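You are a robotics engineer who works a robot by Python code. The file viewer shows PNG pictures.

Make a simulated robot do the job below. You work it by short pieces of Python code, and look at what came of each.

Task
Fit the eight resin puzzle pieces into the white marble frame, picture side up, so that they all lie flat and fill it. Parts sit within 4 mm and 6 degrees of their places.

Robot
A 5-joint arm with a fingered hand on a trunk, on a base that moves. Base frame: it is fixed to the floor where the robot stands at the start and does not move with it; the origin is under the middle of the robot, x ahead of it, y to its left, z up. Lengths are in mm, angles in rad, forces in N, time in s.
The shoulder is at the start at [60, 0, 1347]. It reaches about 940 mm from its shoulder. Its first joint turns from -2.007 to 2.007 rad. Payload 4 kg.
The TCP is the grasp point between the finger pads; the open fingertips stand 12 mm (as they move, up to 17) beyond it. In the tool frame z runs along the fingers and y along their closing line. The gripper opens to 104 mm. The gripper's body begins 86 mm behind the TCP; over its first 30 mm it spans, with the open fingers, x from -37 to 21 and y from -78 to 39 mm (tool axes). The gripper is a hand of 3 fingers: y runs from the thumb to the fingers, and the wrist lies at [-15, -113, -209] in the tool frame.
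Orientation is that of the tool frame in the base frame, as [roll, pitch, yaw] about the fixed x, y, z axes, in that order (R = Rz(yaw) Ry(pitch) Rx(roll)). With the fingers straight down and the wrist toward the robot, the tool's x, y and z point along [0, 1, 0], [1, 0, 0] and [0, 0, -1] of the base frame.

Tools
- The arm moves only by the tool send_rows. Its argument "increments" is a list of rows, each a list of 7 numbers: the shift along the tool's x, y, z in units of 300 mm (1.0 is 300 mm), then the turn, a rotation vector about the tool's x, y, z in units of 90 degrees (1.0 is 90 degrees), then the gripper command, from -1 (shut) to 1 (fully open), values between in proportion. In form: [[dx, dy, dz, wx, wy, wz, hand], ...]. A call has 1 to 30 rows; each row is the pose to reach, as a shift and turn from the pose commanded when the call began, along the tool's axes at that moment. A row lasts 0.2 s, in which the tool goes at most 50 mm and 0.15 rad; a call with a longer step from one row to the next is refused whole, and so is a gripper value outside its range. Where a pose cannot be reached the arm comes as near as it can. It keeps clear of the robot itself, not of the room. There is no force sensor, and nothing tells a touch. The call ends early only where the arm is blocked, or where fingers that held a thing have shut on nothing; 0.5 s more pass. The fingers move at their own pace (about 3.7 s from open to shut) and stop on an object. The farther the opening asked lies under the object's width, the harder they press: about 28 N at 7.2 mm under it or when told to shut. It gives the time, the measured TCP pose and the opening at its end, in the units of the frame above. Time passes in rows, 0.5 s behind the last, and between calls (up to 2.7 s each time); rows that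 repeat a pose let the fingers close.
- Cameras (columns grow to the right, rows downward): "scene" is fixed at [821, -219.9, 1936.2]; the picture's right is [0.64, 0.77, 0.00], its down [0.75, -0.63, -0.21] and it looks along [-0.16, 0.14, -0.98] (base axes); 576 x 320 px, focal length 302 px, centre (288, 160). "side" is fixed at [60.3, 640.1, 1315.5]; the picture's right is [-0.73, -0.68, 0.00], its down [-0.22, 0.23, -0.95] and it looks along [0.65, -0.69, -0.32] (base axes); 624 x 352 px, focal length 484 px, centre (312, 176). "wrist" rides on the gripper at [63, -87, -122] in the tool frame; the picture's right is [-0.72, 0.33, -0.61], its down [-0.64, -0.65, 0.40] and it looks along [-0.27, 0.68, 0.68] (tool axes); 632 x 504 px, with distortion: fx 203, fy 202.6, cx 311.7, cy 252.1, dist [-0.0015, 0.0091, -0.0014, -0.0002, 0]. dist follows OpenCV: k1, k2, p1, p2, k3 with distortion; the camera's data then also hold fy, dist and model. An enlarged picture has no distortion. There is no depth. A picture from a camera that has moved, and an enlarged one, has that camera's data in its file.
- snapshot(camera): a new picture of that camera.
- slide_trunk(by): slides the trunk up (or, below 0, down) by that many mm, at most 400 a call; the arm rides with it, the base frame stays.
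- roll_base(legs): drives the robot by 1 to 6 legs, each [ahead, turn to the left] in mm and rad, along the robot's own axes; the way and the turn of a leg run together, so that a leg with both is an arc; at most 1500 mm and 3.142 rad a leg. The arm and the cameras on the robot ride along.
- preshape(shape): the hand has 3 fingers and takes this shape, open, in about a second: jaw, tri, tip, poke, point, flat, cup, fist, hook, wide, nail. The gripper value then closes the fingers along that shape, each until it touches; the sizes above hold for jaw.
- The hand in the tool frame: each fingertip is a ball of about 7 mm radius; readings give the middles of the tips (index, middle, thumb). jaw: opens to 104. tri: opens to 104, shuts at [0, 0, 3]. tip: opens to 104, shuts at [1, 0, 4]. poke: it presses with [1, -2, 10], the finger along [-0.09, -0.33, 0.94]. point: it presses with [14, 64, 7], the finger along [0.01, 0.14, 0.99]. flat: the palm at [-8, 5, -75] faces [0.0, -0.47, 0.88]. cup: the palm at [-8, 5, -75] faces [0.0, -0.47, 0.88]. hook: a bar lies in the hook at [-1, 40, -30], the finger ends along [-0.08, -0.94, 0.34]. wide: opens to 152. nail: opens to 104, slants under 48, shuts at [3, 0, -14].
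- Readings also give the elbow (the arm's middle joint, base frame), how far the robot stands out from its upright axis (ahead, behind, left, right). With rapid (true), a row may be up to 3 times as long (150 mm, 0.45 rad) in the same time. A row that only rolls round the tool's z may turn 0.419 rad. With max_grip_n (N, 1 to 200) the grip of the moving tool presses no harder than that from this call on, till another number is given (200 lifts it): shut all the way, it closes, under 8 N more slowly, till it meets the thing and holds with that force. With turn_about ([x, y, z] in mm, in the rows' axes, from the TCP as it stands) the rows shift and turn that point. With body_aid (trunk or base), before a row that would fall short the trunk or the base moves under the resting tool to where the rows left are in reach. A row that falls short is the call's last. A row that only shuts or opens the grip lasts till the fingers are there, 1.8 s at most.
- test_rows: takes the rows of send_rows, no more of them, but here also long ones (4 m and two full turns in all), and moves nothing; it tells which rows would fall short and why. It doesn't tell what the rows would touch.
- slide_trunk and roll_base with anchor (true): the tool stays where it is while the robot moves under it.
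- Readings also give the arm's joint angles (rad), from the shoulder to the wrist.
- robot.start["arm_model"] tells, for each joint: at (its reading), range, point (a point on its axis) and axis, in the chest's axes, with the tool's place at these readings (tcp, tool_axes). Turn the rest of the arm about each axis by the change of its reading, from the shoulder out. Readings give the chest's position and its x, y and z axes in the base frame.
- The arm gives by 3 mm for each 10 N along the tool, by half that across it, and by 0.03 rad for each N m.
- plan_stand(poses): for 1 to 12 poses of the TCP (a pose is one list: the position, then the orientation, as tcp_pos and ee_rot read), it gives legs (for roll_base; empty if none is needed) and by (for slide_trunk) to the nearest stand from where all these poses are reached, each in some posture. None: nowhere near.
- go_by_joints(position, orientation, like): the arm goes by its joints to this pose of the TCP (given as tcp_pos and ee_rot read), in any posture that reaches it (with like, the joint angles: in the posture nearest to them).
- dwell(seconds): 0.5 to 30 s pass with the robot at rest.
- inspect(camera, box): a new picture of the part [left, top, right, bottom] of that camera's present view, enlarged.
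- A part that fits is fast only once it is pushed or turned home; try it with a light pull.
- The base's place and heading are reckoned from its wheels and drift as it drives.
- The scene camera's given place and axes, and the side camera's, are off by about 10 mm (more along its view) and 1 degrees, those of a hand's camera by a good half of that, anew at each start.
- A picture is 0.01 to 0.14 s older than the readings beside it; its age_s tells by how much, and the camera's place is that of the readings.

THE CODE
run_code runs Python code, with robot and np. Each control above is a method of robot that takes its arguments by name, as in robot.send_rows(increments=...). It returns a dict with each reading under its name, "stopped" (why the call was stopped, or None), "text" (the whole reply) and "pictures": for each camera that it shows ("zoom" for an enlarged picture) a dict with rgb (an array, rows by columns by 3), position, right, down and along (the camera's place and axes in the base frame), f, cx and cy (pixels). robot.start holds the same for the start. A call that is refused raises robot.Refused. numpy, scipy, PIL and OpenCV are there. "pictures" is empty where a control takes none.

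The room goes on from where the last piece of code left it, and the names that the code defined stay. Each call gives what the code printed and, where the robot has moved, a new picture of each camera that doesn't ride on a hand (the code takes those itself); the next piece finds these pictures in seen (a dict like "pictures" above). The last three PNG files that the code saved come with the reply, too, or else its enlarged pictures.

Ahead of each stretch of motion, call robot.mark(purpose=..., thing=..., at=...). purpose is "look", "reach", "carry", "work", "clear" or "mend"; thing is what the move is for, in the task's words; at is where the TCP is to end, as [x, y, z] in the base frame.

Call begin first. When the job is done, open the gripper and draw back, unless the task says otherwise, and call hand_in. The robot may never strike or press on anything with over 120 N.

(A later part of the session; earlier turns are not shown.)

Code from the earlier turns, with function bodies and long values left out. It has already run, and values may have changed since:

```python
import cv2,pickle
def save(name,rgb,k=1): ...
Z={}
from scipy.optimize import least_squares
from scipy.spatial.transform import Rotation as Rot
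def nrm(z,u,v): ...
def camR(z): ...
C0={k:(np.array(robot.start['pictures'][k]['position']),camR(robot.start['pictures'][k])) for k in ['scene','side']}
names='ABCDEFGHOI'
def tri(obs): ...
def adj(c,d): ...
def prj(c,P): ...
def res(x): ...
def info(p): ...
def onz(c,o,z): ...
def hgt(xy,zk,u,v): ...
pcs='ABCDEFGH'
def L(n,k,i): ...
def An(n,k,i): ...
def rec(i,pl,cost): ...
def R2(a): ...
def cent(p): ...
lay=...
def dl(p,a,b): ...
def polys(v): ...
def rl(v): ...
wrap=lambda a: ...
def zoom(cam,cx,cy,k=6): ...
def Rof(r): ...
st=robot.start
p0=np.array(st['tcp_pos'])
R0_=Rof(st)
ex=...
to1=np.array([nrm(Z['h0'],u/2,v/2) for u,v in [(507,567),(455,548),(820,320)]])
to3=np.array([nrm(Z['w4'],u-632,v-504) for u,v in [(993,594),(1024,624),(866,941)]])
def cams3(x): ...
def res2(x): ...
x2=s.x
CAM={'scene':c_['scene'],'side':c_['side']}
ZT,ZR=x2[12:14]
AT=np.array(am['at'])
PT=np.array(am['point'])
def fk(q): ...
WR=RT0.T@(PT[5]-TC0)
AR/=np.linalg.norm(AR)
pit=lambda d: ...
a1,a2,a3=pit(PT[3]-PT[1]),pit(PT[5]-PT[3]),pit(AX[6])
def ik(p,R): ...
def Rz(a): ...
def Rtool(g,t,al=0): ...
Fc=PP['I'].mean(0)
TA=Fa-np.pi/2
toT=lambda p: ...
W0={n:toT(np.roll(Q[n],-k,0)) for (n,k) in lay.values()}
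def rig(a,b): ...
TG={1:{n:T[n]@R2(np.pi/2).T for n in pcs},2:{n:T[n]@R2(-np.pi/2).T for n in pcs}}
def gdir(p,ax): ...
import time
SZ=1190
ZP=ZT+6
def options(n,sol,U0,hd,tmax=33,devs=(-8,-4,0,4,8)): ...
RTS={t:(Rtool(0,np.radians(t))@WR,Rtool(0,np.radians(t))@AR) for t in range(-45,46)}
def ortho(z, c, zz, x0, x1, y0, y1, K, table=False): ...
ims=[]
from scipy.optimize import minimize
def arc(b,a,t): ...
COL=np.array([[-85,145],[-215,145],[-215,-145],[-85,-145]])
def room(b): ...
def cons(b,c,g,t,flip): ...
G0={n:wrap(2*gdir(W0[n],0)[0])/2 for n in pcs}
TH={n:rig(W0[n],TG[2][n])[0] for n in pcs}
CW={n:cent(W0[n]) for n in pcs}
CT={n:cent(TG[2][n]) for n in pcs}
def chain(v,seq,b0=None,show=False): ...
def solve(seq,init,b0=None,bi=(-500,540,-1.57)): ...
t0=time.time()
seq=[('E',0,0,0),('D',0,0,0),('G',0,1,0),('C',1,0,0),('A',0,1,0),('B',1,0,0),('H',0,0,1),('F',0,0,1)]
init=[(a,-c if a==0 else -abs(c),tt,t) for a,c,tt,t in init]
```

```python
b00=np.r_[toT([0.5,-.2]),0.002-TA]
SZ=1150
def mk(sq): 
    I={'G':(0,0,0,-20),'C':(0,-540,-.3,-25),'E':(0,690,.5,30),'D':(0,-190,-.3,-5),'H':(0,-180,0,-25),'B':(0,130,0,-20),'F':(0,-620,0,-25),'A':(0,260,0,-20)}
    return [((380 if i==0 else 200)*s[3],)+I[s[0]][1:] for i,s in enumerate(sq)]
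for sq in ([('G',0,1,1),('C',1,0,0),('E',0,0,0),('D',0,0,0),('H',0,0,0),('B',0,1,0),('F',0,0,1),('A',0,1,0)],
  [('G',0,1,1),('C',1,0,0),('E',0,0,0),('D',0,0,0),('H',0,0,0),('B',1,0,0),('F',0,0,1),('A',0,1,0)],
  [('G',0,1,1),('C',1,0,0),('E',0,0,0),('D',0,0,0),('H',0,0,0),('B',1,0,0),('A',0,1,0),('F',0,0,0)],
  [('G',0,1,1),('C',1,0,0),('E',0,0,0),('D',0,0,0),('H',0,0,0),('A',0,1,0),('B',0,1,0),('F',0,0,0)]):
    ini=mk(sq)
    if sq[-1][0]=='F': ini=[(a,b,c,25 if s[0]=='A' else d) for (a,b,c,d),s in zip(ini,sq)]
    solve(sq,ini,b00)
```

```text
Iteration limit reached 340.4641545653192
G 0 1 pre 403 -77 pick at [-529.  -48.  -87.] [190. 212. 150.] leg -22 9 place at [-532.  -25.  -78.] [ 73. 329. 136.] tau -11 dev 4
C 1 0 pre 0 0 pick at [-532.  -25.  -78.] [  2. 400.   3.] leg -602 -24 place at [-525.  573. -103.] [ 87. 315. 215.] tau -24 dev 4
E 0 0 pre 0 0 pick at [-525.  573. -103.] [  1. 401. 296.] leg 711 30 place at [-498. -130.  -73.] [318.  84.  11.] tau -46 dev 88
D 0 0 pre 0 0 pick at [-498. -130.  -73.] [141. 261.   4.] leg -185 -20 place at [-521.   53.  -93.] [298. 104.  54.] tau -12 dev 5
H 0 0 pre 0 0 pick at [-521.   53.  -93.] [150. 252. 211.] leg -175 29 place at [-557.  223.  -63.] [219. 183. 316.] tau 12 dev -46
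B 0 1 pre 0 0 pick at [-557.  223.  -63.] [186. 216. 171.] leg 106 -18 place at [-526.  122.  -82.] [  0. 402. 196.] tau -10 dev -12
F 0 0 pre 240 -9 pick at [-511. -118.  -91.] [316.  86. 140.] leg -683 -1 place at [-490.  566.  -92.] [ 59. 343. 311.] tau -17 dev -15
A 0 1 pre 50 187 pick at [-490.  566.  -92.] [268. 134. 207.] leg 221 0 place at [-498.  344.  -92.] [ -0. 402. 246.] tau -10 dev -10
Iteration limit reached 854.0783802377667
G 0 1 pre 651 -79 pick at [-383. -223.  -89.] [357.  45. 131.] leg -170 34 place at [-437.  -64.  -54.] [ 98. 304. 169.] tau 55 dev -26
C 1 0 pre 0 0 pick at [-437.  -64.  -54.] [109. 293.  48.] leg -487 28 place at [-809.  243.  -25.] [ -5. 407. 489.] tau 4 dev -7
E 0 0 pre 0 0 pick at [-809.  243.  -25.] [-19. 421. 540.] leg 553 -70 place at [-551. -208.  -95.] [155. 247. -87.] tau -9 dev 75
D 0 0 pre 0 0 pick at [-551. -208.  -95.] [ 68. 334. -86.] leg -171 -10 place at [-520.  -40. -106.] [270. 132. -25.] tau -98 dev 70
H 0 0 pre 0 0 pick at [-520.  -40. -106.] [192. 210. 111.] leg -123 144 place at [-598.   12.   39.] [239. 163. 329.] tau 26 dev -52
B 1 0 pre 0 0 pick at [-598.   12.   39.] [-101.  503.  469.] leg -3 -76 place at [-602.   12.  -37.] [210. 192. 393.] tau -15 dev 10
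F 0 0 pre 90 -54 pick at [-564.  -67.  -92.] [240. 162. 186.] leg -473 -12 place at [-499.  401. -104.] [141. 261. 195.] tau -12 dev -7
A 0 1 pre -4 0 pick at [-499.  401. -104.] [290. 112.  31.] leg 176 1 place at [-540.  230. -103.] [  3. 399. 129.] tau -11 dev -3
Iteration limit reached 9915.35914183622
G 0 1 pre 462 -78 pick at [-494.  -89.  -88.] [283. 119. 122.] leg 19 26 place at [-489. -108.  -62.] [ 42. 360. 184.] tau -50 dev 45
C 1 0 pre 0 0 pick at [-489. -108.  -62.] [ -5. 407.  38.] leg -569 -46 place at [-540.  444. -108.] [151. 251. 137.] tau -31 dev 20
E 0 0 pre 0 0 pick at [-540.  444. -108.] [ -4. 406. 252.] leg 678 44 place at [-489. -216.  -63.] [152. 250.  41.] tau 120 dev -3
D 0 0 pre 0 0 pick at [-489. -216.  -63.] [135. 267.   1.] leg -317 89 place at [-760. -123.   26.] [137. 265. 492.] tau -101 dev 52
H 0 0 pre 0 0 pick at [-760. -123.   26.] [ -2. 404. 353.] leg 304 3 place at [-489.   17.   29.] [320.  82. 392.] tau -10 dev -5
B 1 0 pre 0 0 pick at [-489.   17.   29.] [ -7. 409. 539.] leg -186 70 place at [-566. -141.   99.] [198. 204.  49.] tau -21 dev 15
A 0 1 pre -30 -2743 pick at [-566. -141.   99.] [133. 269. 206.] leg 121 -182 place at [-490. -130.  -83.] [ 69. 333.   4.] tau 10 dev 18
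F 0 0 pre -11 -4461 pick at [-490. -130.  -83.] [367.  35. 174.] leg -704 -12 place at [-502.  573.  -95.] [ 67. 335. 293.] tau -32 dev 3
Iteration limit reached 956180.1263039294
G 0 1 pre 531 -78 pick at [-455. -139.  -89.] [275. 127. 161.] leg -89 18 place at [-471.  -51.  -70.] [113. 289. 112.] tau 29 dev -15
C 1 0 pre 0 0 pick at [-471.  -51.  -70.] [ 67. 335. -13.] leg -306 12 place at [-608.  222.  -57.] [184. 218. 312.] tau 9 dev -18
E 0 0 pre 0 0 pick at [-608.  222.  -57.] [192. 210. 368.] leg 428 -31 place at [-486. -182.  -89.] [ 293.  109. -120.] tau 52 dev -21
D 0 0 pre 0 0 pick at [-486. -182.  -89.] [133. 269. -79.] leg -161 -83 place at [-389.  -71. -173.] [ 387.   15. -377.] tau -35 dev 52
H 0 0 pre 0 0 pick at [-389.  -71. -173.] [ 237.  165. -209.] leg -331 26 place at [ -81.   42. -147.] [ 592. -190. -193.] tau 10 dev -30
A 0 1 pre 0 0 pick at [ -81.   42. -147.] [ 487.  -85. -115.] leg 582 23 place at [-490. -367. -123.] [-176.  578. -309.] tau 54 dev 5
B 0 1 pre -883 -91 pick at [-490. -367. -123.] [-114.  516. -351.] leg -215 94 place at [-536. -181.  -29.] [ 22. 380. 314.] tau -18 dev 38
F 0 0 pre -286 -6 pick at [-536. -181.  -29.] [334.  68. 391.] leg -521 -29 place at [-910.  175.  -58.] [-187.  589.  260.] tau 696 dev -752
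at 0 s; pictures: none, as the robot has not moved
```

```python
def solve(seq,init,b0=None,bi=(-510,20,-1.57)):
    v=np.r_[np.array(bi)/[100,100,.2],np.ravel([[a/100,0,c/100,tt/.2,np.radians(t)/.2,0] for a,c,tt,t in init])]
    memo={}
    def F(v):
        k=v.tobytes()
        if k not in memo:
            if len(memo)>300:memo.clear()
            memo[k]=chain(v,seq,b0)
        return memo[k]
    bd=[(None,None)]*3+[(-7,7),(-3,3),(-8,8),(-3.5,3.5),(-3.2,3.2),(-2.5,2.5)]*len(seq)
    s=minimize(lambda v:F(v)[0],v,method='SLSQP',bounds=bd,constraints=[dict(type='eq',fun=lambda v:F(v)[1]),dict(type='ineq',fun=lambda v:F(v)[2])],options=dict(maxiter=100,ftol=1e-4))
    print(s.message,s.fun);return chain(s.x,seq,b0,s.success)[3]
for sq in ([('G',0,1,0),('C',1,0,0),('E',0,0,1),('D',0,0,0),('H',0,0,0),('B',0,1,0),('F',0,0,1),('A',0,1,0)],
  [('G',0,1,0),('C',1,0,0),('E',0,0,1),('D',0,0,0),('H',0,0,0),('B',1,0,0),('F',0,0,1),('A',0,1,0)],
  [('G',0,1,0),('C',1,0,0),('E',0,0,0),('D',0,0,0),('H',0,0,0),('B',0,1,0),('F',0,0,1),('A',0,1,0)],
  [('G',0,1,0),('C',1,0,0),('E',0,0,1),('D',0,0,0),('H',0,0,0),('B',1,0,0),('A',0,1,0),('F',0,0,0)],
  [('G',0,1,0),('C',1,0,0),('E',0,0,1),('D',0,0,0),('H',0,0,0),('A',0,1,0),('B',0,1,0),('F',0,0,0)]):
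    ini=[(a/3 if s[0]=='E' else a,b,c,d) for (a,b,c,d),s in zip(mk(sq),sq)]
    if sq[-1][0]=='F': ini=[(a,b,c,25 if s[0]=='A' else d) for (a,b,c,d),s in zip(ini,sq)]
    solve(sq,ini)
```

```text
Optimization terminated successfully 41.38443086828903
G 0 1 pre 0 0 pick at [-487.  -37.  -82.] [234. 168. 190.] leg -31 3 place at [-493.   -7.  -78.] [114. 288. 149.] tau -10 dev 1
C 1 0 pre 0 0 pick at [-493.   -7.  -78.] [ 58. 344.   0.] leg -554 -17 place at [-525.  545.  -96.] [100. 302. 249.] tau -17 dev -3
E 0 0 pre -5 -7 pick at [-524.  551. -103.] [  0. 402. 314.] leg 717 31 place at [-487. -156.  -71.] [300. 102.  33.] tau 28 dev 9
D 0 0 pre 0 0 pick at [-487. -156.  -71.] [133. 269.  -0.] leg -190 -18 place at [-518.   30.  -89.] [299. 103.  63.] tau -6 dev -1
H 0 0 pre 0 0 pick at [-518.   30.  -89.] [166. 236. 207.] leg -183 -1 place at [-518.  213.  -91.] [235. 167. 147.] tau -19 dev -3
B 0 1 pre 0 0 pick at [-518.  213.  -91.] [201. 201.  13.] leg 121 2 place at [-518.   92.  -89.] [  0. 402. 147.] tau -17 dev -2
F 0 0 pre 265 -2 pick at [-519. -173.  -92.] [321.  81. 100.] leg -629 -1 place at [-492.  455.  -93.] [135. 267. 269.] tau -21 dev -3
A 0 1 pre 0 0 pick at [-492.  455.  -93.] [301. 101. 141.] leg 229 -3 place at [-512.  227.  -97.] [ 36. 366. 158.] tau -10 dev 2
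Iteration limit reached 61.310061973233616
Optimization terminated successfully 41.85451294853573
G 0 1 pre 0 0 pick at [-517.  -50.  -79.] [210. 192. 195.] leg -29 1 place at [-523.  -21.  -77.] [ 84. 318. 143.] tau -10 dev 2
C 1 0 pre 0 0 pick at [-523.  -21.  -77.] [ 25. 377.   4.] leg -577 -25 place at [-524.  551. -103.] [ 91. 311. 213.] tau -17 dev -3
E 0 0 pre 0 0 pick at [-524.  551. -103.] [ -0. 402. 314.] leg 717 31 place at [-487. -156.  -71.] [300. 102.  33.] tau 28 dev 9
D 0 0 pre 0 0 pick at [-487. -156.  -71.] [133. 269.   0.] leg -190 -18 place at [-518.   30.  -90.] [299. 103.  63.] tau -6 dev -1
H 0 0 pre 0 0 pick at [-518.   30.  -90.] [166. 236. 207.] leg -183 -1 place at [-517.  213.  -91.] [235. 167. 147.] tau -19 dev -3
B 0 1 pre 0 0 pick at [-517.  213.  -91.] [201. 201.  12.] leg 121 2 place at [-517.   92.  -89.] [ -0. 402. 146.] tau -17 dev -2
F 0 0 pre 265 -2 pick at [-519. -173.  -92.] [321.  81. 100.] leg -629 -1 place at [-492.  455.  -93.] [135. 267. 269.] tau -21 dev -3
A 0 1 pre 0 0 pick at [-492.  455.  -93.] [301. 101. 141.] leg 229 -3 place at [-512.  227.  -97.] [ 36. 366. 159.] tau -10 dev 2
Iteration limit reached 90.17532620179507
Optimization terminated successfully 44.40377142114703
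G 0 1 pre 0 0 pick at [-487.  -49.  -81.] [236. 166. 187.] leg -33 4 place at [-493.  -16.  -77.] [114. 288. 149.] tau -10 dev 2
C 1 0 pre 0 0 pick at [-493.  -16.  -77.] [ 55. 347.   0.] leg -560 -16 place at [-544.  541.  -93.] [ 89. 313. 258.] tau -16 dev -3
E 0 0 pre 4 -7 pick at [-544.  537. -101.] [  2. 400. 316.] leg 720 30 place at [-487. -173.  -70.] [293. 109.  31.] tau 29 dev 10
D 0 0 pre 0 0 pick at [-487. -173.  -70.] [124. 278.  -0.] leg -197 -11 place at [-534.   18.  -82.] [290. 112.  96.] tau -5 dev -1
H 0 0 pre 0 0 pick at [-534.   18.  -82.] [162. 240. 240.] leg -190 -2 place at [-557.  207.  -84.] [204. 198. 177.] tau -18 dev -2
A 0 1 pre 0 0 pick at [-557.  207.  -84.] [247. 155.  54.] leg 191 6 place at [-526.   18.  -77.] [ 69. 333. 125.] tau 10 dev 2
B 0 1 pre 0 0 pick at [-526.   18.  -77.] [129. 273.  -0.] leg 75 -19 place at [-523.  -57.  -97.] [ -0. 402.  20.] tau -10 dev 6
F 0 0 pre 0 0 pick at [-523.  -57.  -97.] [302. 100. 136.] leg -736 8 place at [-487.  678.  -89.] [ -0. 402. 358.] tau -30 dev -8
at 0 s; pictures: none, as the robot has not moved
```

```python
seq=[('G',0,1,0),('C',1,0,0),('E',0,0,0),('D',0,0,0),('H',0,0,0),('B',0,1,0),('F',0,0,1),('A',0,1,0)]
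plan=solve(seq,mk(seq))
RL0=Rz(AT[0])@fk(np.r_[AT[:6],0])[1]   # tool axes in the arm plane frame at roll 0, pitch a3
AL0=RL0@AR
def Rloc(b3,q7): return Rot.from_rotvec([0,-(b3-a3),0]).as_matrix()@Rot.from_rotvec(AL0*q7).as_matrix()@RL0
def pose5(p,b3,q7):
    Rl=Rloc(b3,q7);o=Rl@WR;d=np.asarray(p[:2])-PT[1][:2]
    return np.array(p,float),Rz(np.arctan2(d[1],d[0])-np.arcsin(-o[1]/np.hypot(*d)))@Rl
def par5(p,R):
    wv=p+R@WR-PT[1];az=np.arctan2(wv[1],wv[0]);rd=np.array([np.cos(az),np.sin(az),0]);tg=np.array([-rd[1],rd[0],0]);a=R@AR
    return np.arctan2(a[2],a@rd),np.arctan2(np.cross(tg,R[:,0])@a,tg@R[:,0]),np.arcsin(a@tg)
def meas(r):
    """TCP in the robot's own frame (z from the floor)"""
    bx,by,h=r['robot x, y, heading'];M=Rz(-h)
    return M@(np.array(r['tcp_pos'])-[bx,by,0]),M@Rof(r)
class S: pass
S.last=st;S.log=[];p_,R_=meas(st);S.cmd=pose5(p_,*par5(p_,R_)[:2]);S.open=104.
def rows_of(poses,opens):
    p,R=S.cmd
    return [[*map(float,R.T@(a-p)/300),*map(float,Rot.from_matrix(R.T@B).as_rotvec()/(np.pi/2)),float(np.clip(o/52-1,-1,1))] for (a,B),o in zip(poses,opens)]
def rep(r):
    S.last=r;S.log.append(({k:v for k,v in r.items() if k!='pictures'},S.cmd));p,R=meas(r)
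    print('t',r['t'],'stopped',r['stopped'],'w',r['gripper_width'],'tips',r['fingertips'],'err',p-S.cmd[0],np.degrees(Rot.from_matrix(R@S.cmd[1].T).as_rotvec()),'base',r['robot x, y, heading'],'chest z',r['chest position'][2])
def send(poses,opens=None,test=False,**kw):
    if opens is None: opens=[S.open]*len(poses)
    rows=rows_of(poses,opens)
    if test: print(len(rows),robot.test_rows(increments=rows)['text']);return
    r=robot.send_rows(increments=rows,**kw);S.cmd=poses[-1];S.open=opens[-1];rep(r)
    if r['stopped']: print(r['text']);raise RuntimeError('stopped')
    return r
def ease(n):
    u=np.arange(1,n+1)/n;a=.3
    f=np.where(u<a,u*u/2/a,np.where(u>1-a,1-a-(1-u)**2/2/a,u-a/2));return f/(1-a)
def steps(ps):
    ps=[S.cmd]+ps
    return max(np.linalg.norm(a[0]-b[0]) for a,b in zip(ps,ps[1:])),max(Rot.from_matrix(a[1].T@b[1]).magnitude() for a,b in zip(ps,ps[1:]))
def cyl(p): d=p[:2]-PT[1][:2];return np.array([np.hypot(*d),np.arctan2(d[1],d[0]),p[2]])
def uncyl(c): return np.array([PT[1][0]+c[0]*np.cos(c[1]),PT[1][1]+c[0]*np.sin(c[1]),c[2]])
def path(p,b3,q7,bump=0,vmax=44,wmax=.135,nmin=2):
    A=np.r_[cyl(S.cmd[0]),par5(*S.cmd)[:2]];B=np.r_[cyl(np.array(p,float)),b3,q7]
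    for n in range(nmin,61):
        ps=[]
        for f in ease(n):
            c=A+(B-A)*f;c[2]+=bump*max(4*f*(1-f),0)**.7;ps.append(pose5(uncyl(c[:3]),c[3],c[4]))
        a,b=steps(ps)
        if a<=vmax and b<=wmax: return ps
    raise RuntimeError('too long')
def bq(R,flip):
    a=R@AR;az=np.arctan2(a[1],a[0])+np.pi*flip;rd=np.array([np.cos(az),np.sin(az),0]);tg=np.array([-rd[1],rd[0],0])
    return np.arctan2(a[2],a@rd),np.arctan2(np.cross(tg,R[:,0])@a,tg@R[:,0])
b3,q7=bq(Rtool(0,plan[0]['t']),0);print(b3,q7,par5(*S.cmd),S.cmd[0])
ps=path(uncyl([440,np.radians(50),1130]),b3,q7)
send(ps,test=True)
```

```text
Optimization terminated successfully 41.85451294853573
G 0 1 pre 0 0 pick at [-517.  -50.  -79.] [210. 192. 195.] leg -29 1 place at [-523.  -21.  -77.] [ 84. 318. 143.] tau -10 dev 2
C 1 0 pre 0 0 pick at [-523.  -21.  -77.] [ 25. 377.   4.] leg -577 -25 place at [-524.  551. -103.] [ 91. 311. 213.] tau -17 dev -3
E 0 0 pre 0 0 pick at [-524.  551. -103.] [ -0. 402. 314.] leg 717 31 place at [-487. -156.  -71.] [300. 102.  33.] tau 28 dev 9
D 0 0 pre 0 0 pick at [-487. -156.  -71.] [133. 269.   0.] leg -190 -18 place at [-518.   30.  -90.] [299. 103.  63.] tau -6 dev -1
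H 0 0 pre 0 0 pick at [-518.   30.  -90.] [166. 236. 207.] leg -183 -1 place at [-517.  213.  -91.] [235. 167. 147.] tau -19 dev -3
B 0 1 pre 0 0 pick at [-517.  213.  -91.] [201. 201.  12.] leg 121 2 place at [-517.   92.  -89.] [ -0. 402. 146.] tau -17 dev -2
F 0 0 pre 265 -2 pick at [-519. -173.  -92.] [321.  81. 100.] leg -629 -1 place at [-492.  455.  -93.] [135. 267. 269.] tau -21 dev -3
A 0 1 pre 0 0 pick at [-492.  455.  -93.] [301. 101. 141.] leg 229 -3 place at [-512.  227.  -97.] [ 36. 366. 159.] tau -10 dev 2
-0.906164239380738 -0.27783211204700686 (np.float64(-0.42709569483140797), np.float64(0.042674871402755686), np.float64(9.425022860461672e-05)) [ 228.99 -356.16 1020.4 ]
29 would fall short: row 8, 9, 10, 11, 12, 13, 14, 15, 16, 17, 18, 19, 20, 21, 22, 23, 24, 25, 26, 27, 28, 29 (row 8: joint 3 at its end (1 is at the shoulder); short by 36.0 mm and 0.105 rad; another posture of the arm reaches the last pose; with body_aid the robot looks for a place from which the rows are in reach)
fingertips at the last pose, as now bent (base frame): [[365.0, 392.0, 1127.0], [380.0, 385.0, 1129.0], [315.0, 286.0, 1129.0]]
at 0 s; pictures: scene, side
```

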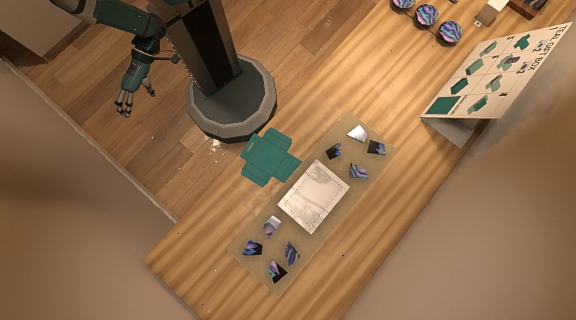

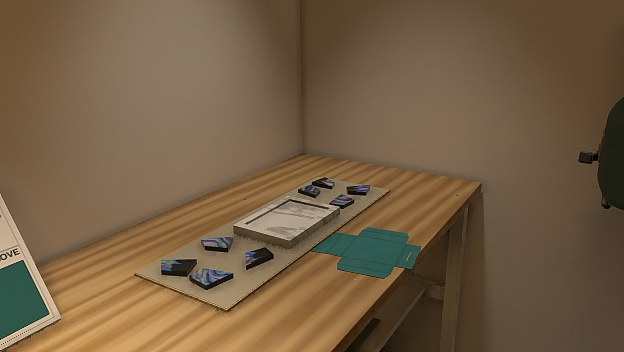

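```python
def ikr(pr,cz=None):
    cz=S.last['chest position'][2] if cz is None else cz
    return ik(pr[0]-[0,0,cz],pr[1])
for i,pr in enumerate(ps): print(i+1,pr[0],*ikr(pr))
for r_,z_ in [(500,1100),(540,1080)]:
    ps=path(uncyl([r_,np.radians(50),z_]),b3,q7,vmax=49);print(len(ps))
    send(ps[:30],test=True)
```

```text
1 [ 231.06 -355.31 1020.71] [ 1.16  1.04  0.    2.54  0.   -1.58  0.04] 9.425022860441148e-05
2 [ 237.25 -352.7  1021.64] [ 1.15  1.03  0.    2.54  0.   -1.57  0.04] 9.425022860428692e-05
3 [ 247.47 -348.11 1023.19] [ 1.12  1.02  0.    2.55  0.   -1.55  0.03] 9.425022860470236e-05
4 [ 261.59 -341.19 1025.36] [ 1.08  1.    0.    2.55  0.   -1.53  0.03] 9.425022860437943e-05
5 [ 279.36 -331.44 1028.16] [ 1.03  0.97  0.    2.56  0.   -1.5   0.02] 9.425022860442205e-05
6 [ 300.43 -318.28 1031.57] [ 0.96  0.94  0.    2.56  0.   -1.46  0.01] 9.425022860450224e-05
7 [ 324.31 -300.99 1035.6 ] [ 0.89  0.91  0.    2.57  0.   -1.41 -0.  ] 9.425022860481983e-05
8 [ 350.3  -278.82 1040.26] [ 0.8   0.87  0.    2.57  0.   -1.36 -0.02] 9.425022860462147e-05
9 [ 377.36 -251.14 1045.51] [ 0.7   0.83  0.    2.57  0.   -1.29 -0.03] 9.425022860462854e-05
10 [ 402.44 -219.91 1050.9 ] [ 0.6   0.78  0.    2.57  0.   -1.23 -0.05] 9.425022860463548e-05
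11 [ 424.43 -186.18 1056.3 ] [ 0.5   0.74  0.    2.57  0.   -1.16 -0.06] 9.425022860452657e-05
12 [ 443.08 -150.24 1061.7 ] [ 0.4   0.7   0.    2.57  0.   -1.09 -0.08] 9.425022860453182e-05
13 [ 458.18 -112.43 1067.1 ] [ 0.3   0.66  0.    2.57  0.   -1.02 -0.09] 9.425022860459414e-05
14 [ 469.54  -73.11 1072.5 ] [ 0.2   0.62  0.    2.56  0.   -0.96 -0.11] 9.425022860461708e-05
15 [ 477.    -32.63 1077.9 ] [ 0.1   0.59  0.    2.55  0.   -0.89 -0.13] 9.425022860459152e-05
16 [ 480.44    8.6  1083.3 ] [ 0.    0.55  0.    2.54  0.   -0.82 -0.14] 9.425022860455834e-05
17 [ 479.8    50.19 1088.7 ] [-0.1   0.52  0.    2.53  0.   -0.75 -0.16] 9.425022860455198e-05
18 [ 475.03   91.74 1094.1 ] [-0.2   0.49  0.    2.51  0.   -0.69 -0.17] 9.425022860460518e-05
19 [ 466.14  132.83 1099.5 ] [-0.3   0.47  0.    2.5   0.   -0.62 -0.19] 9.425022860457523e-05
20 [ 453.17  173.05 1104.89] [-0.4   0.44  0.    2.48  0.   -0.56 -0.2 ] 9.425022860471913e-05
21 [ 436.74  210.93 1110.14] [-0.49  0.42  0.    2.47  0.   -0.5  -0.22] 9.425022860456095e-05
22 [ 419.1   243.22 1114.8 ] [-0.58  0.4   0.    2.45  0.   -0.44 -0.23] 9.425022860461937e-05
23 [ 401.56  270.02 1118.83] [-0.65  0.39  0.    2.43  0.   -0.39 -0.25] 9.425022860456015e-05
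24 [ 385.15  291.71 1122.24] [-0.72  0.38  0.    2.42  0.   -0.36 -0.26] 9.42502286045569e-05
25 [ 370.7   308.72 1125.04] [-0.77  0.37  0.    2.41  0.   -0.32 -0.26] 9.425022860450287e-05
26 [ 358.84  321.46 1127.21] [-0.81  0.36  0.    2.4   0.   -0.3  -0.27] 9.42502286044988e-05
27 [ 350.05  330.28 1128.76] [-0.84  0.36  0.    2.39  0.   -0.28 -0.27] 9.425022860444522e-05
28 [ 344.65  335.45 1129.69] [-0.86  0.36  0.    2.39  0.   -0.27 -0.28] 9.425022860455396e-05
29 [ 342.83  337.16 1130.  ] [-0.86  0.36  0.    2.39  0.   -0.27 -0.28] 9.425022860430527e-05
28
28 every row is in reach
fingertips at the last pose, as now bent (base frame): [[403.0, 438.0, 1097.0], [418.0, 431.0, 1099.0], [354.0, 332.0, 1099.0]]
30
30 every row is in reach
fingertips at the last pose, as now bent (base frame): [[429.0, 468.0, 1077.0], [444.0, 461.0, 1079.0], [379.0, 362.0, 1079.0]]
at 0 s; pictures: scene, side
```

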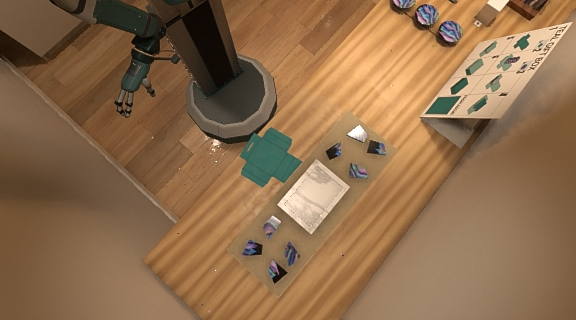

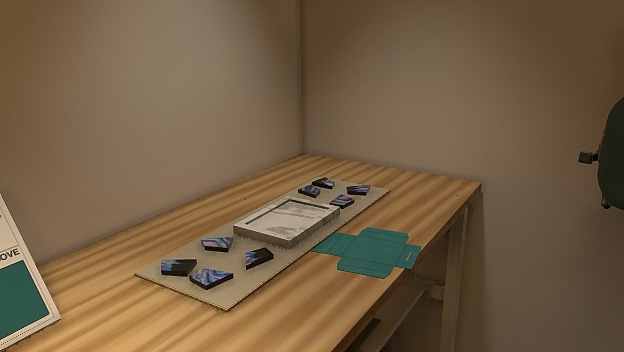

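```python
def odo(p):
    bx,by,h=S.last['robot x, y, heading'];return [float(a) for a in Rz(h)@p+[bx,by,0]]
ps=path(uncyl([480,np.radians(55),1100]),b3,q7,vmax=49);print(len(ps),max(ikr(p)[0][3] for p in ps))
robot.mark(purpose='reach',thing='first resin puzzle piece',at=odo(ps[-1][0]))
rep(robot.preshape(shape='tip'))
r=send(ps,[80.]*len(ps));print(r['text'])
w=robot.snapshot(camera='wrist');wp=w['pictures']['wrist']
save('p1.png',255*(wp['rgb']/255.)**.8,2)
print(Rof(r).T@(wp['position']-r['tcp_pos']),w.keys())
```

```text
29 2.5453186210796317
t 0.9 stopped None w 103.0 tips [[1.6, 58.5, 3.2], [-8.1, -3.4, -41.9], [-0.5, -59.1, 2.2]] err [0. 0. 0.] [ 0.03 -0.06  0.04] base [0.5, -0.2, 0.002] chest z 1346.6
t 7.2 stopped None w 81.8 tips [[0.6, 46.4, 3.7], [-8.8, -3.3, -47.2], [0.3, -48.3, 2.2]] err [-0.33  0.94  0.6 ] [ 0.1   0.02 -0.08] base [0.5, -0.2, 0.002] chest z 1346.6
t: 7.2
tcp_pos: [334.7, 394.7, 1100.6]
ee_rot: [3.14, 0.169, 2.742]
gripper_width: 81.8
shape: tip
fingertips: [[0.6, 46.4, 3.7], [-8.8, -3.3, -47.2], [0.3, -48.3, 2.2]]
joint angles: [-0.953, 0.51, 0.0, 2.25, 0.0, -0.283, -0.276]
elbow: [174.1, 157.6, 1624.4]
joints allow a turn about the tool's z of: [0.0, 0.0]
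trunk travel left (down, up): [-860.0, 130.0]
robot x, y, heading: [0.5, -0.2, 0.002]
stands out: [367.0, 286.0, 454.0, 326.0]
chest position: [-1.0, 0.2, 1346.6]
chest axes: [[1.0, 0.0, -0.0001], [0.0, 1.0, -0.0002], [0.0001, 0.0002, 1.0]]
[  61.73  -85.96 -122.26] dict_keys(['stopped', 'text', 'taken', 'pictures'])
at 7 s; pictures: scene, side, p1.png
```

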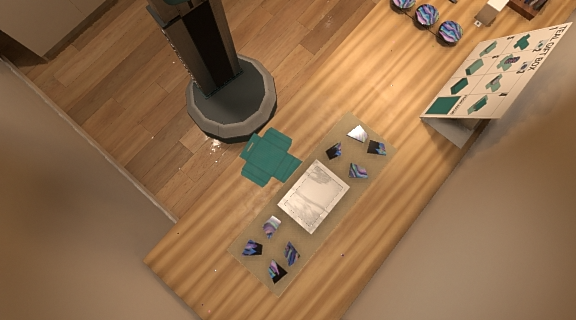

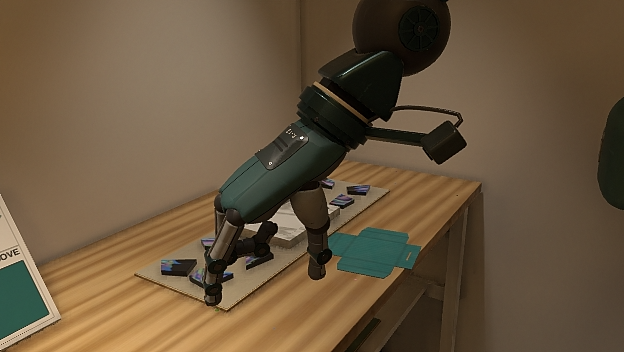

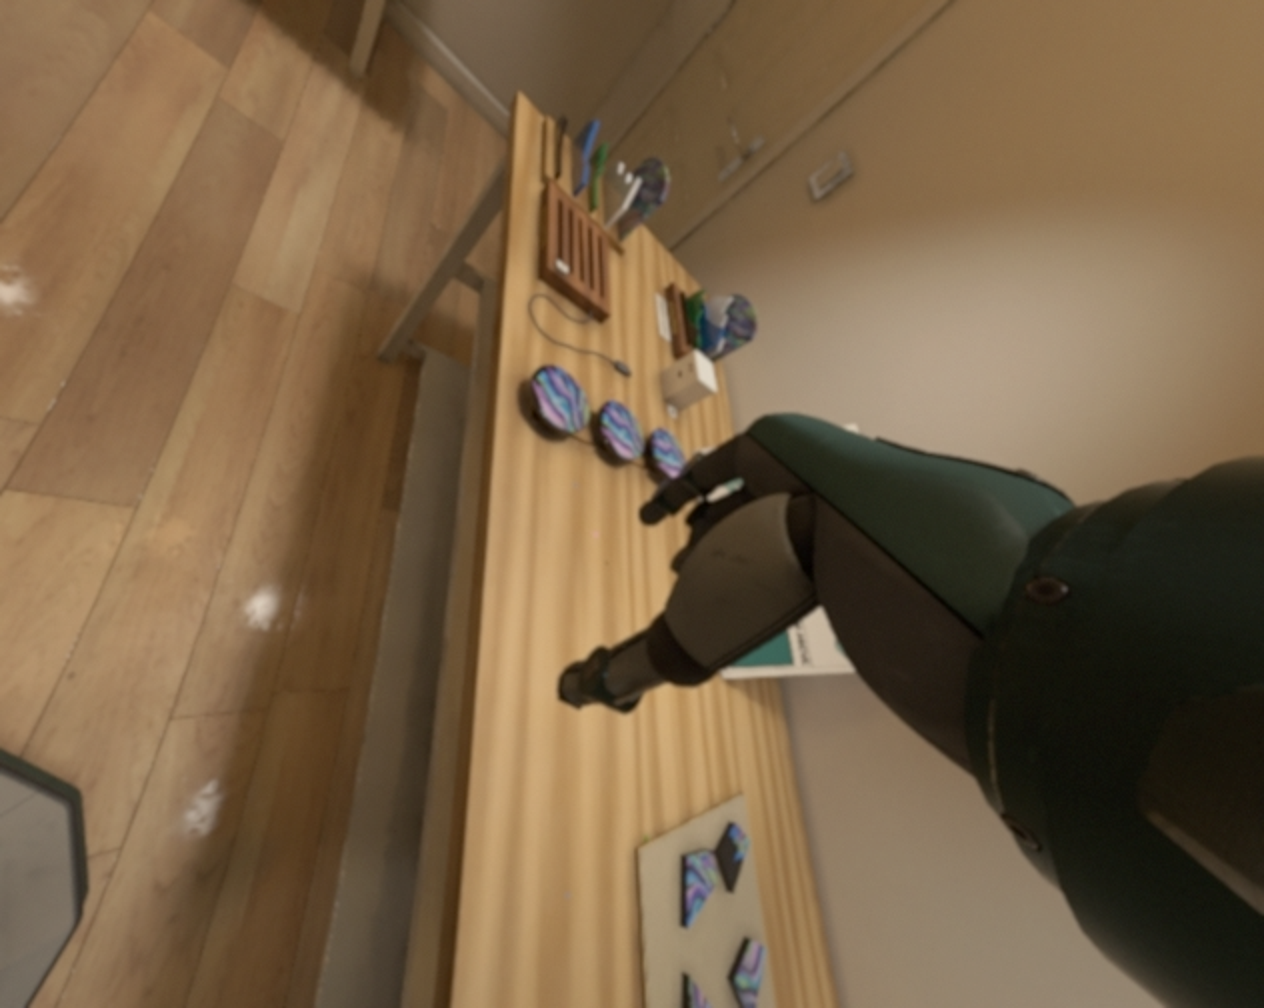

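```python
Z['r3']=zoom('scene',175,50,3);Z['s7']=zoom('side',265,270,4)
save('p2.png',np.vstack([np.pad(255*(Z['r3']['rgb']/255.)**.7,((0,0),(0,48),(0,0))),255*(Z['s7']['rgb']/255.)**.7]),2)
Z['w5']=zoom('wrist',352,455,6);Z['w6']=zoom('wrist',305,300,4);Z['w7']=zoom('wrist',100,400,2)
save('p1.png',np.hstack([Z['w5']['rgb'],255*(Z['w6']['rgb']/255.)**.6]),1)
cw1=(wp['position'],camR(wp));print({a:b for a,b in Z['w5'].items() if a!='rgb'})
for z_,uv in [(841,(470,720)),(484,(432,720)),(130,(366,720)),(100,(366,720))]: print(z_,toT(onz(cw1,nrm(wp,uv[0]/2,uv[1]/2),z_)))
c_=cams3(x2)['wrist']
for z_ in(100,130,160,190):print(z_,toT(onz(c_,nrm(Z['w3'],226,813-504),z_)))
```

```text
{'position': array([ 226.2,  347. , 1210.6]), 'right': array([0.69, 0.07, 0.72]), 'down': array([ 0.39, -0.87, -0.29]), 'along': array([ 0.61,  0.48, -0.62]), 'f': 1220.8, 'cx': 74.1, 'cy': -961.5, 'age_s': 0.109}
841 [-300.72  500.87]
484 [-177.83  474.06]
130 [-165.59  459.85]
100 [-156.45  457.73]
100 [-157.64 -528.28]
130 [-170.32 -512.26]
160 [-182.99 -496.24]
190 [-195.67 -480.22]
at 7 s; pictures: p2.png, p1.png
```

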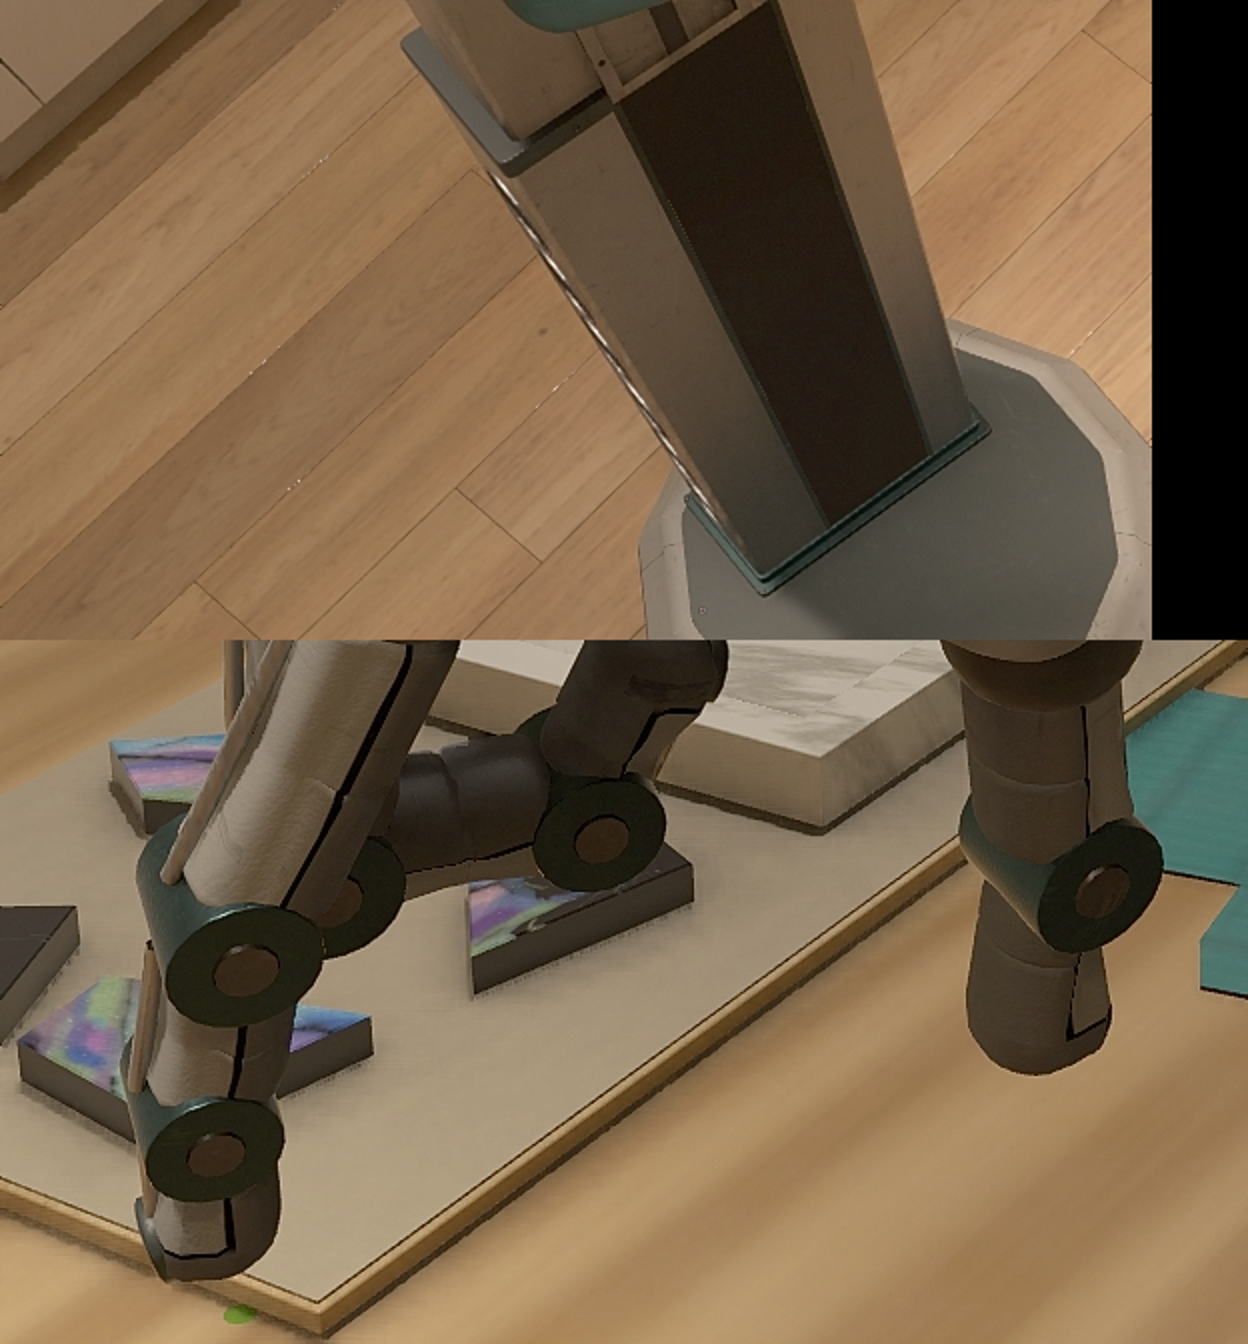

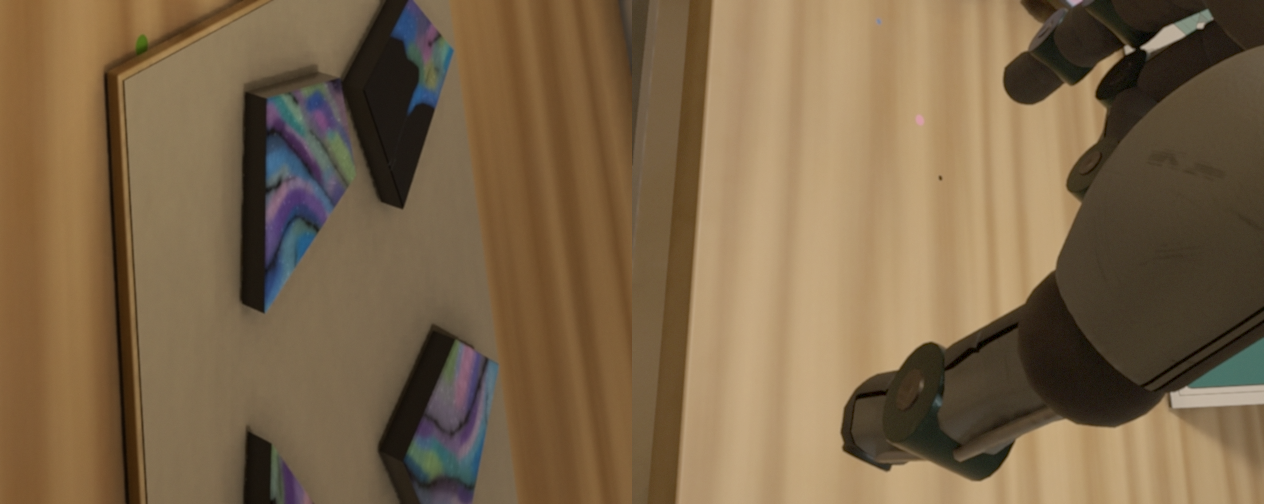

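```python
WN=(np.array([63,-87,-122.]),Rot.from_matrix([R0_.T@camR(st['pictures']['wrist']),Rof(r).T@camR(wp)]).mean().as_matrix())
def tcp_from_pic(z):
    R=camR(z)@WN[1].T;return z['position']-R@WN[0],R
def tcp_from_q(r):
    p,R=fk(np.array(r['joint angles']));M=np.array(r['chest axes']).T;return M@p+r['chest position'],M@R
for rr,z in[(st,st['pictures']['wrist']),(r,wp)]:
    for p,R in(tcp_from_pic(z),tcp_from_q(rr)):print(p-rr['tcp_pos'],np.degrees(Rot.from_matrix(R@Rof(rr).T).as_rotvec()))
print(st['chest axes'])
r1=r
idx={n:i for i,n in enumerate(names)}
ob5=[('A',0,266,97),('A',1,341,78),('A',2,355,176),('A',3,264,313),('B',0,362,92),('B',2,453,48),('B',3,402,208),('D',0,404,459),('D',1,453,338),('D',2,498,364),('C',0,270,442)]
def comp(a,b): return a[0]+a[1]@b[0],a[1]@b[1]
def inv(a): return -a[1].T@a[0],a[1].T
def app(a,P): return np.asarray(P)@a[1].T+a[0]
def res3(x):
    r=list(res(x[:94]));E=x[100:118].reshape(-1,3);HE=adj(WN,x[94:100])
    t0=adj((p0,R0_),x[118:124]);t1=adj((np.array(r1['tcp_pos']),Rof(r1)),x[124:130])
    c={'scene':adj(C0['scene'],x[:6]),'side':adj(C0['side'],x[6:12]),'wrist':comp(t0,HE)}
    for P,(k,ob) in zip(E,ex.items()):
        for cn,zk,u,v in ob: r+=list((prj(c[cn],P)[0]-nrm(Z[zk],u,v))*Z[zk]['f']/(1.5 if k in('corner','shelf','felt') else .5))
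    r+=list((E[:3,2]-E[:3,2].mean())/.1);X=x[14:94].reshape(-1,4,2)
    r+=list((prj(c['wrist'],np.r_[X[5,3],x[12]])[0]-nrm(Z['w1'],106,194))*1220/.7)
    f0=np.array(st['fingertips']);f1=np.array(r1['fingertips'])[[0,2]]
    r+=list(((prj(c['scene'],app(t0,f0))-to1)*1808/2.5).ravel())+list(((prj(HE,f0)-to3)*607/3).ravel())
    r+=list(((prj(HE,f1)-[nrm(Z['w6'],398,78),nrm(Z['w6'],254,419)])*812/4).ravel())
    r+=list(((prj(c['side'],app(t1,f1))-[nrm(Z['s7'],213/2,573/2),nrm(Z['s7'],1039/2,363/2)])*1934/3).ravel())
    for n,k,u,v in ob5:r+=list((prj(comp(t1,HE),np.r_[X[idx[n],k],x[12]])[0]-nrm(Z['w5'],u,v))*1220/.8)
    r+=list(x[94:97]/7)+list(x[97:100]/.008)+list(x[118:130]/([.7]*3+[.002]*3+[.7]*3+[.002]*3))
    return np.array(r)
s=least_squares(res3,np.r_[x2,np.zeros(12)],x_scale='jac');x3=s.x
print(x3[:3],np.degrees(x3[3:6]),x3[6:9],np.degrees(x3[9:12]),x3[94:97],np.degrees(x3[97:100]),x3[12:14],x3[118:]);print(s.fun[160+12+37:])
PP3={n:x3[14:94].reshape(-1,4,2)[i] for i,n in enumerate(names)}
print(PP3['I'].mean(0),info(PP3['I']),np.sqrt(np.diag(np.linalg.inv(s.jac.T@s.jac)))[[12,86,87,94,95,96]])
```

```text
[0.9  0.73 2.07] [-0.08 -0.04 -0.14]
[-1.61 -0.04  1.3 ] [-0.05 -0.02 -0.08]
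[1.23 0.53 0.2 ] [-0.08  0.1   0.1 ]
[-1.49 -0.02  0.01] [-0.08  0.04  0.06]
[[1.0, 0.0, 0.0], [0.0, 1.0, 0.0], [0.0, 0.0, 1.0]]
[-12.71 -12.75  -0.47] [ 0.2  -0.91  0.48] [-4.84 -2.12  2.41] [ 0.46 -0.79 -0.64] [  8.23 -12.6  -15.22] [0.53 0.17 0.05] [860.16 871.27] [ 0.08  0.25  0.34  0.   -0.    0.    0.06 -0.14 -0.36 -0.   -0.   -0.  ]
[ 1.18  0.45  0.11 -0.86 -1.08  0.11 -0.74  0.58 -0.22  0.18  0.96 -2.96 -1.06  0.67 -0.42  1.52  0.22 -0.17  0.06 -1.17  0.53  1.75 -2.4  -0.09 -0.01 -1.04
  0.12 -0.44  0.97 -1.43  0.43  1.3   0.67  0.34 -2.51  1.    2.25 -0.05 -0.63 -1.17  0.92  0.14  1.18 -1.8  -2.17  1.17  0.37  0.1   0.11  0.36  0.49  0.01
 -1.17  0.79  0.08 -0.2  -0.51 -0.71 -1.03 -0.49]
[805.36 -94.95] (array([120.03, 179.98, 120.09, 179.73]), array([90.03, 89.99, 89.89, 90.09]), np.float64(-21592.904631838413)) [0.95 1.02 1.2  0.62 0.7  0.79]
at 7 s; pictures: none, as the robot has not moved
```

```python
PP=PP3;ZT,ZR=x3[12:14];HE=adj(WN,x3[94:100])
Fc=PP['I'].mean(0);e=(PP['I'][0]-PP['I'][3])+(PP['I'][1]-PP['I'][2]);Fa=np.arctan2(e[1],e[0]);TA=Fa-np.pi/2
WB0=inv((np.r_[Fc,0],Rz(TA)))
CAMB={'scene':adj(C0['scene'],x3[:6]),'side':adj(C0['side'],x3[6:12])};CAM=CAMB
print('A bottom',hgt(PP['A'][0],'s1',701,657),'B',hgt(PP['B'][0],'s1',468,492),'E',hgt(PP['E'][0],'s5',720,521),'G',hgt(PP['G'][0],'s5',390,393),'floor',hgt(PP['I'][2],'s4',501,891-704))
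CAM={k:comp(WB0,v) for k,v in CAMB.items()}   # from here on: table frame
Q={n:PP[n][::-1].copy() for n in names}
W0={n:toT(np.roll(Q[n],-k,0)) for (n,k) in lay.values()}
FI,FO=toT(Q['I']),toT(Q['O']);print(FI,FO)
G0={n:wrap(2*gdir(W0[n],0)[0])/2 for n in pcs};G0['E']-=np.pi
TH={n:rig(W0[n],TG[2][n])[0] for n in pcs};CW={n:cent(W0[n]) for n in pcs}
def room(b):
    c=COL@R2(b[2]).T+b[:2]
    return np.r_[-487-b[0],-188+326*np.sin(b[2])-b[0],b[1]+215,-335-15*np.exp(-(c[:,1]/200)**4)-c[:,0]]
b00=np.r_[toT([0,0]),-TA]
plan=solve(seq,mk(seq),bi=(-520,-40,-1.36))
# G without any driving between pick and place
def f_(v):
    b=arc(b00,v[0],v[1]);g=G0['G']+v[3]
    e1,_=cons(b,CW['G'],g,v[2],0);e2,_=cons(b,CT['G'],g+TH['G'],v[2],1);e3,i3=cons(b,CW['C'],G0['C']+np.pi+v[5],v[4],1)
    return np.r_[e1*300,e2*100,e3*300,np.minimum(i3,0)/5,np.minimum(room(b),0),v[3]*10,v[5]*10,v[4],50*max(v[2]+.16,0),v[2]]
s=least_squares(f_,[380,-1.2,-.2,0,-.3,0],x_scale=[100,1,1,1,1,1]);v=s.x;print(v[0],np.degrees(v[1:]),s.fun,arc(b00,*v[:2]))
```

```text
A bottom 850.002014786694 B 849.5257538534748 E 849.468822228884 G 849.708963442161 floor 864.9867410170745
[[-60.04 -89.82]
 [ 60.04 -90.03]
 [ 60.01  89.95]
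 [-60.01  89.91]] [[ -77.   -107.39]
 [  77.24 -107.26]
 [  76.99  108.01]
 [ -77.46  107.53]]
Optimization terminated successfully 42.55100562734928
G 0 1 pre 0 0 pick at [-516.  -56.  -77.] [213. 189. 202.] leg -31 1 place at [-524.  -25.  -75.] [ 85. 317. 151.] tau -10 dev 3
C 1 0 pre 0 0 pick at [-524.  -25.  -75.] [ 25. 377.  11.] leg -578 -28 place at [-527.  547. -104.] [ 89. 313. 204.] tau -17 dev -3
E 0 0 pre 0 0 pick at [-527.  547. -104.] [  0. 402. 305.] leg 723 32 place at [-497. -166.  -71.] [288. 114.  32.] tau 28 dev 9
D 0 0 pre 0 0 pick at [-497. -166.  -71.] [120. 282.  -0.] leg -196 -20 place at [-525.   27.  -92.] [289. 113.  49.] tau -6 dev -1
H 0 0 pre 0 0 pick at [-525.   27.  -92.] [157. 245. 192.] leg -181 0 place at [-519.  209.  -92.] [233. 169. 140.] tau -19 dev -3
B 0 1 pre 0 0 pick at [-519.  209.  -92.] [196. 206.   5.] leg 120 3 place at [-519.   89.  -88.] [  0. 402. 149.] tau -16 dev -2
F 0 0 pre 268 -1 pick at [-514. -180.  -90.] [328.  74. 107.] leg -641 0 place at [-514.  461.  -90.] [116. 286. 282.] tau -21 dev -3
A 0 1 pre 0 0 pick at [-514.  461.  -90.] [281. 121. 156.] leg 231 -3 place at [-523.  230.  -94.] [ 27. 375. 171.] tau -10 dev 2
313.70402385104006 [-65.02 -13.34   0.08 -27.56  -0.36] [ 0.01 -0.02  0.   -0.    0.    0.    0.    0.    0.    0.    0.    0.    0.    0.01 -0.06 -0.48  0.   -0.23] [-557.65   31.44   -1.31]
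at 7 s; pictures: none, as the robot has not moved
```

```python
def resolve(pl,b0,pre={},noleg=(),fix={}):
    sq=[(p['n'],p['f1'],p['f2'],int(p['n'] in pre)) for p in pl]
    v=np.r_[0,0,0,np.ravel([np.r_[pre.get(p['n'],(0,0)),p['leg'] if p['n'] not in noleg else (0,0),p['t'],p['dev']]/[100,.2,100,.2,.2,.1] for p in pl])]
    bd=[(-1,1)]*3
    for p in pl: bd+=[(-7,7),(-8,8)]+([(-8,8),(-3.5,3.5)] if p['n'] not in noleg else [(-1e-4,1e-4)]*2)+[(-3.2,3.2),(-2.5,2.5)]
    memo={}
    def F(v):
        k=v.tobytes()
        if k not in memo:
            if len(memo)>300:memo.clear()
            memo[k]=chain(v,sq,b0)
        return memo[k]
    s=minimize(lambda v:F(v)[0],v,method='SLSQP',bounds=bd,constraints=[dict(type='eq',fun=lambda v:F(v)[1]),dict(type='ineq',fun=lambda v:F(v)[2])],options=dict(maxiter=100,ftol=1e-4))
    print(s.message,s.fun);return chain(s.x,sq,b0,True)[3]
plan[0]['t']=-.23;plan[1]['t']=-.45
plan2=resolve(plan,b00,pre={'G':(314,-1.135),'F':(268,0)},noleg='G')
```

```text
Optimization terminated successfully 57.14703974828057
G 0 1 pre 384 -57 pick at [-489.    1.  -67.] [252. 150. 282.] leg 0 0 place at [-489.    1.  -67.] [108. 294. 221.] tau -24 dev 13
C 1 0 pre 0 0 pick at [-489.    1.  -67.] [ 79. 323.  54.] leg -558 -36 place at [-529.  549. -104.] [ 83. 319. 203.] tau -14 dev -6
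E 0 0 pre 0 0 pick at [-529.  549. -104.] [  0. 402. 303.] leg 728 33 place at [-501. -169.  -71.] [286. 116.  32.] tau 30 dev 8
D 0 0 pre 0 0 pick at [-501. -169.  -71.] [115. 287.   0.] leg -198 -21 place at [-528.   27.  -93.] [286. 116.  44.] tau -6 dev -0
H 0 0 pre 0 0 pick at [-528.   27.  -93.] [154. 248. 186.] leg -180 0 place at [-519.  207.  -93.] [232. 170. 136.] tau -19 dev -3
B 0 1 pre 0 0 pick at [-519.  207.  -93.] [195. 207.   2.] leg 119 4 place at [-520.   88.  -88.] [  0. 402. 150.] tau -16 dev -2
F 0 0 pre 267 -1 pick at [-514. -180.  -90.] [328.  74. 108.] leg -641 0 place at [-514.  461.  -90.] [116. 286. 282.] tau -21 dev -3
A 0 1 pre 0 0 pick at [-514.  461.  -90.] [281. 121. 156.] leg 231 -3 place at [-523.  230.  -94.] [ 27. 375. 171.] tau -10 dev 2
at 7 s; pictures: none, as the robot has not moved
```

```python
s=least_squares(lambda u:f_(np.r_[335,u]),v[1:]);u=s.x;print(np.degrees(u),arc(b00,335,u[0]))
bb=arc([0,0,0],335,u[0])
robot.mark(purpose='reach',thing='first resin puzzle piece',at=[float(a) for a in Rz(bb[2])@S.cmd[0]+[bb[0],bb[1],0]])
r=robot.roll_base(legs=[[335,float(u[0])]]);rep(r);print(r['text'],bb)
wp=robot.snapshot(camera='wrist')['pictures']['wrist'];save('p1.png',wp['rgb'],1.5)
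```

```text
[-52.51 -15.55   0.05 -26.67  -0.34] [-515.92   41.06   -1.09]
t 10.3 stopped None w 81.8 tips [[0.6, 46.4, 3.7], [-8.8, -3.3, -47.2], [0.3, -48.3, 2.2]] err [0.02 4.08 0.3 ] [0.1  0.02 0.21] base [284.7, -140.2, -0.912] chest z 1346.7
t: 10.3
tcp_pos: [804.2, -162.1, 1100.3]
ee_rot: [3.14, 0.169, 1.833]
gripper_width: 81.8
shape: tip
fingertips: [[0.6, 46.4, 3.7], [-8.8, -3.3, -47.2], [0.3, -48.3, 2.2]]
joint angles: [-0.951, 0.508, 0.0, 2.25, 0.0, -0.283, -0.276]
elbow: [520.1, -180.0, 1624.2]
trunk travel left (down, up): [-860.0, 130.0]
robot x, y, heading: [284.7, -140.2, -0.912]
stands out: [367.0, 286.0, 454.0, 326.0]
chest position: [286.8, -139.9, 1346.7]
chest axes: [[0.6144, -0.789, -0.0003], [0.789, 0.6144, -0.0001], [0.0003, -0.0002, 1.0]] [ 290.04 -143.05   -0.92]
at 10 s; pictures: scene, side, p1.png
```

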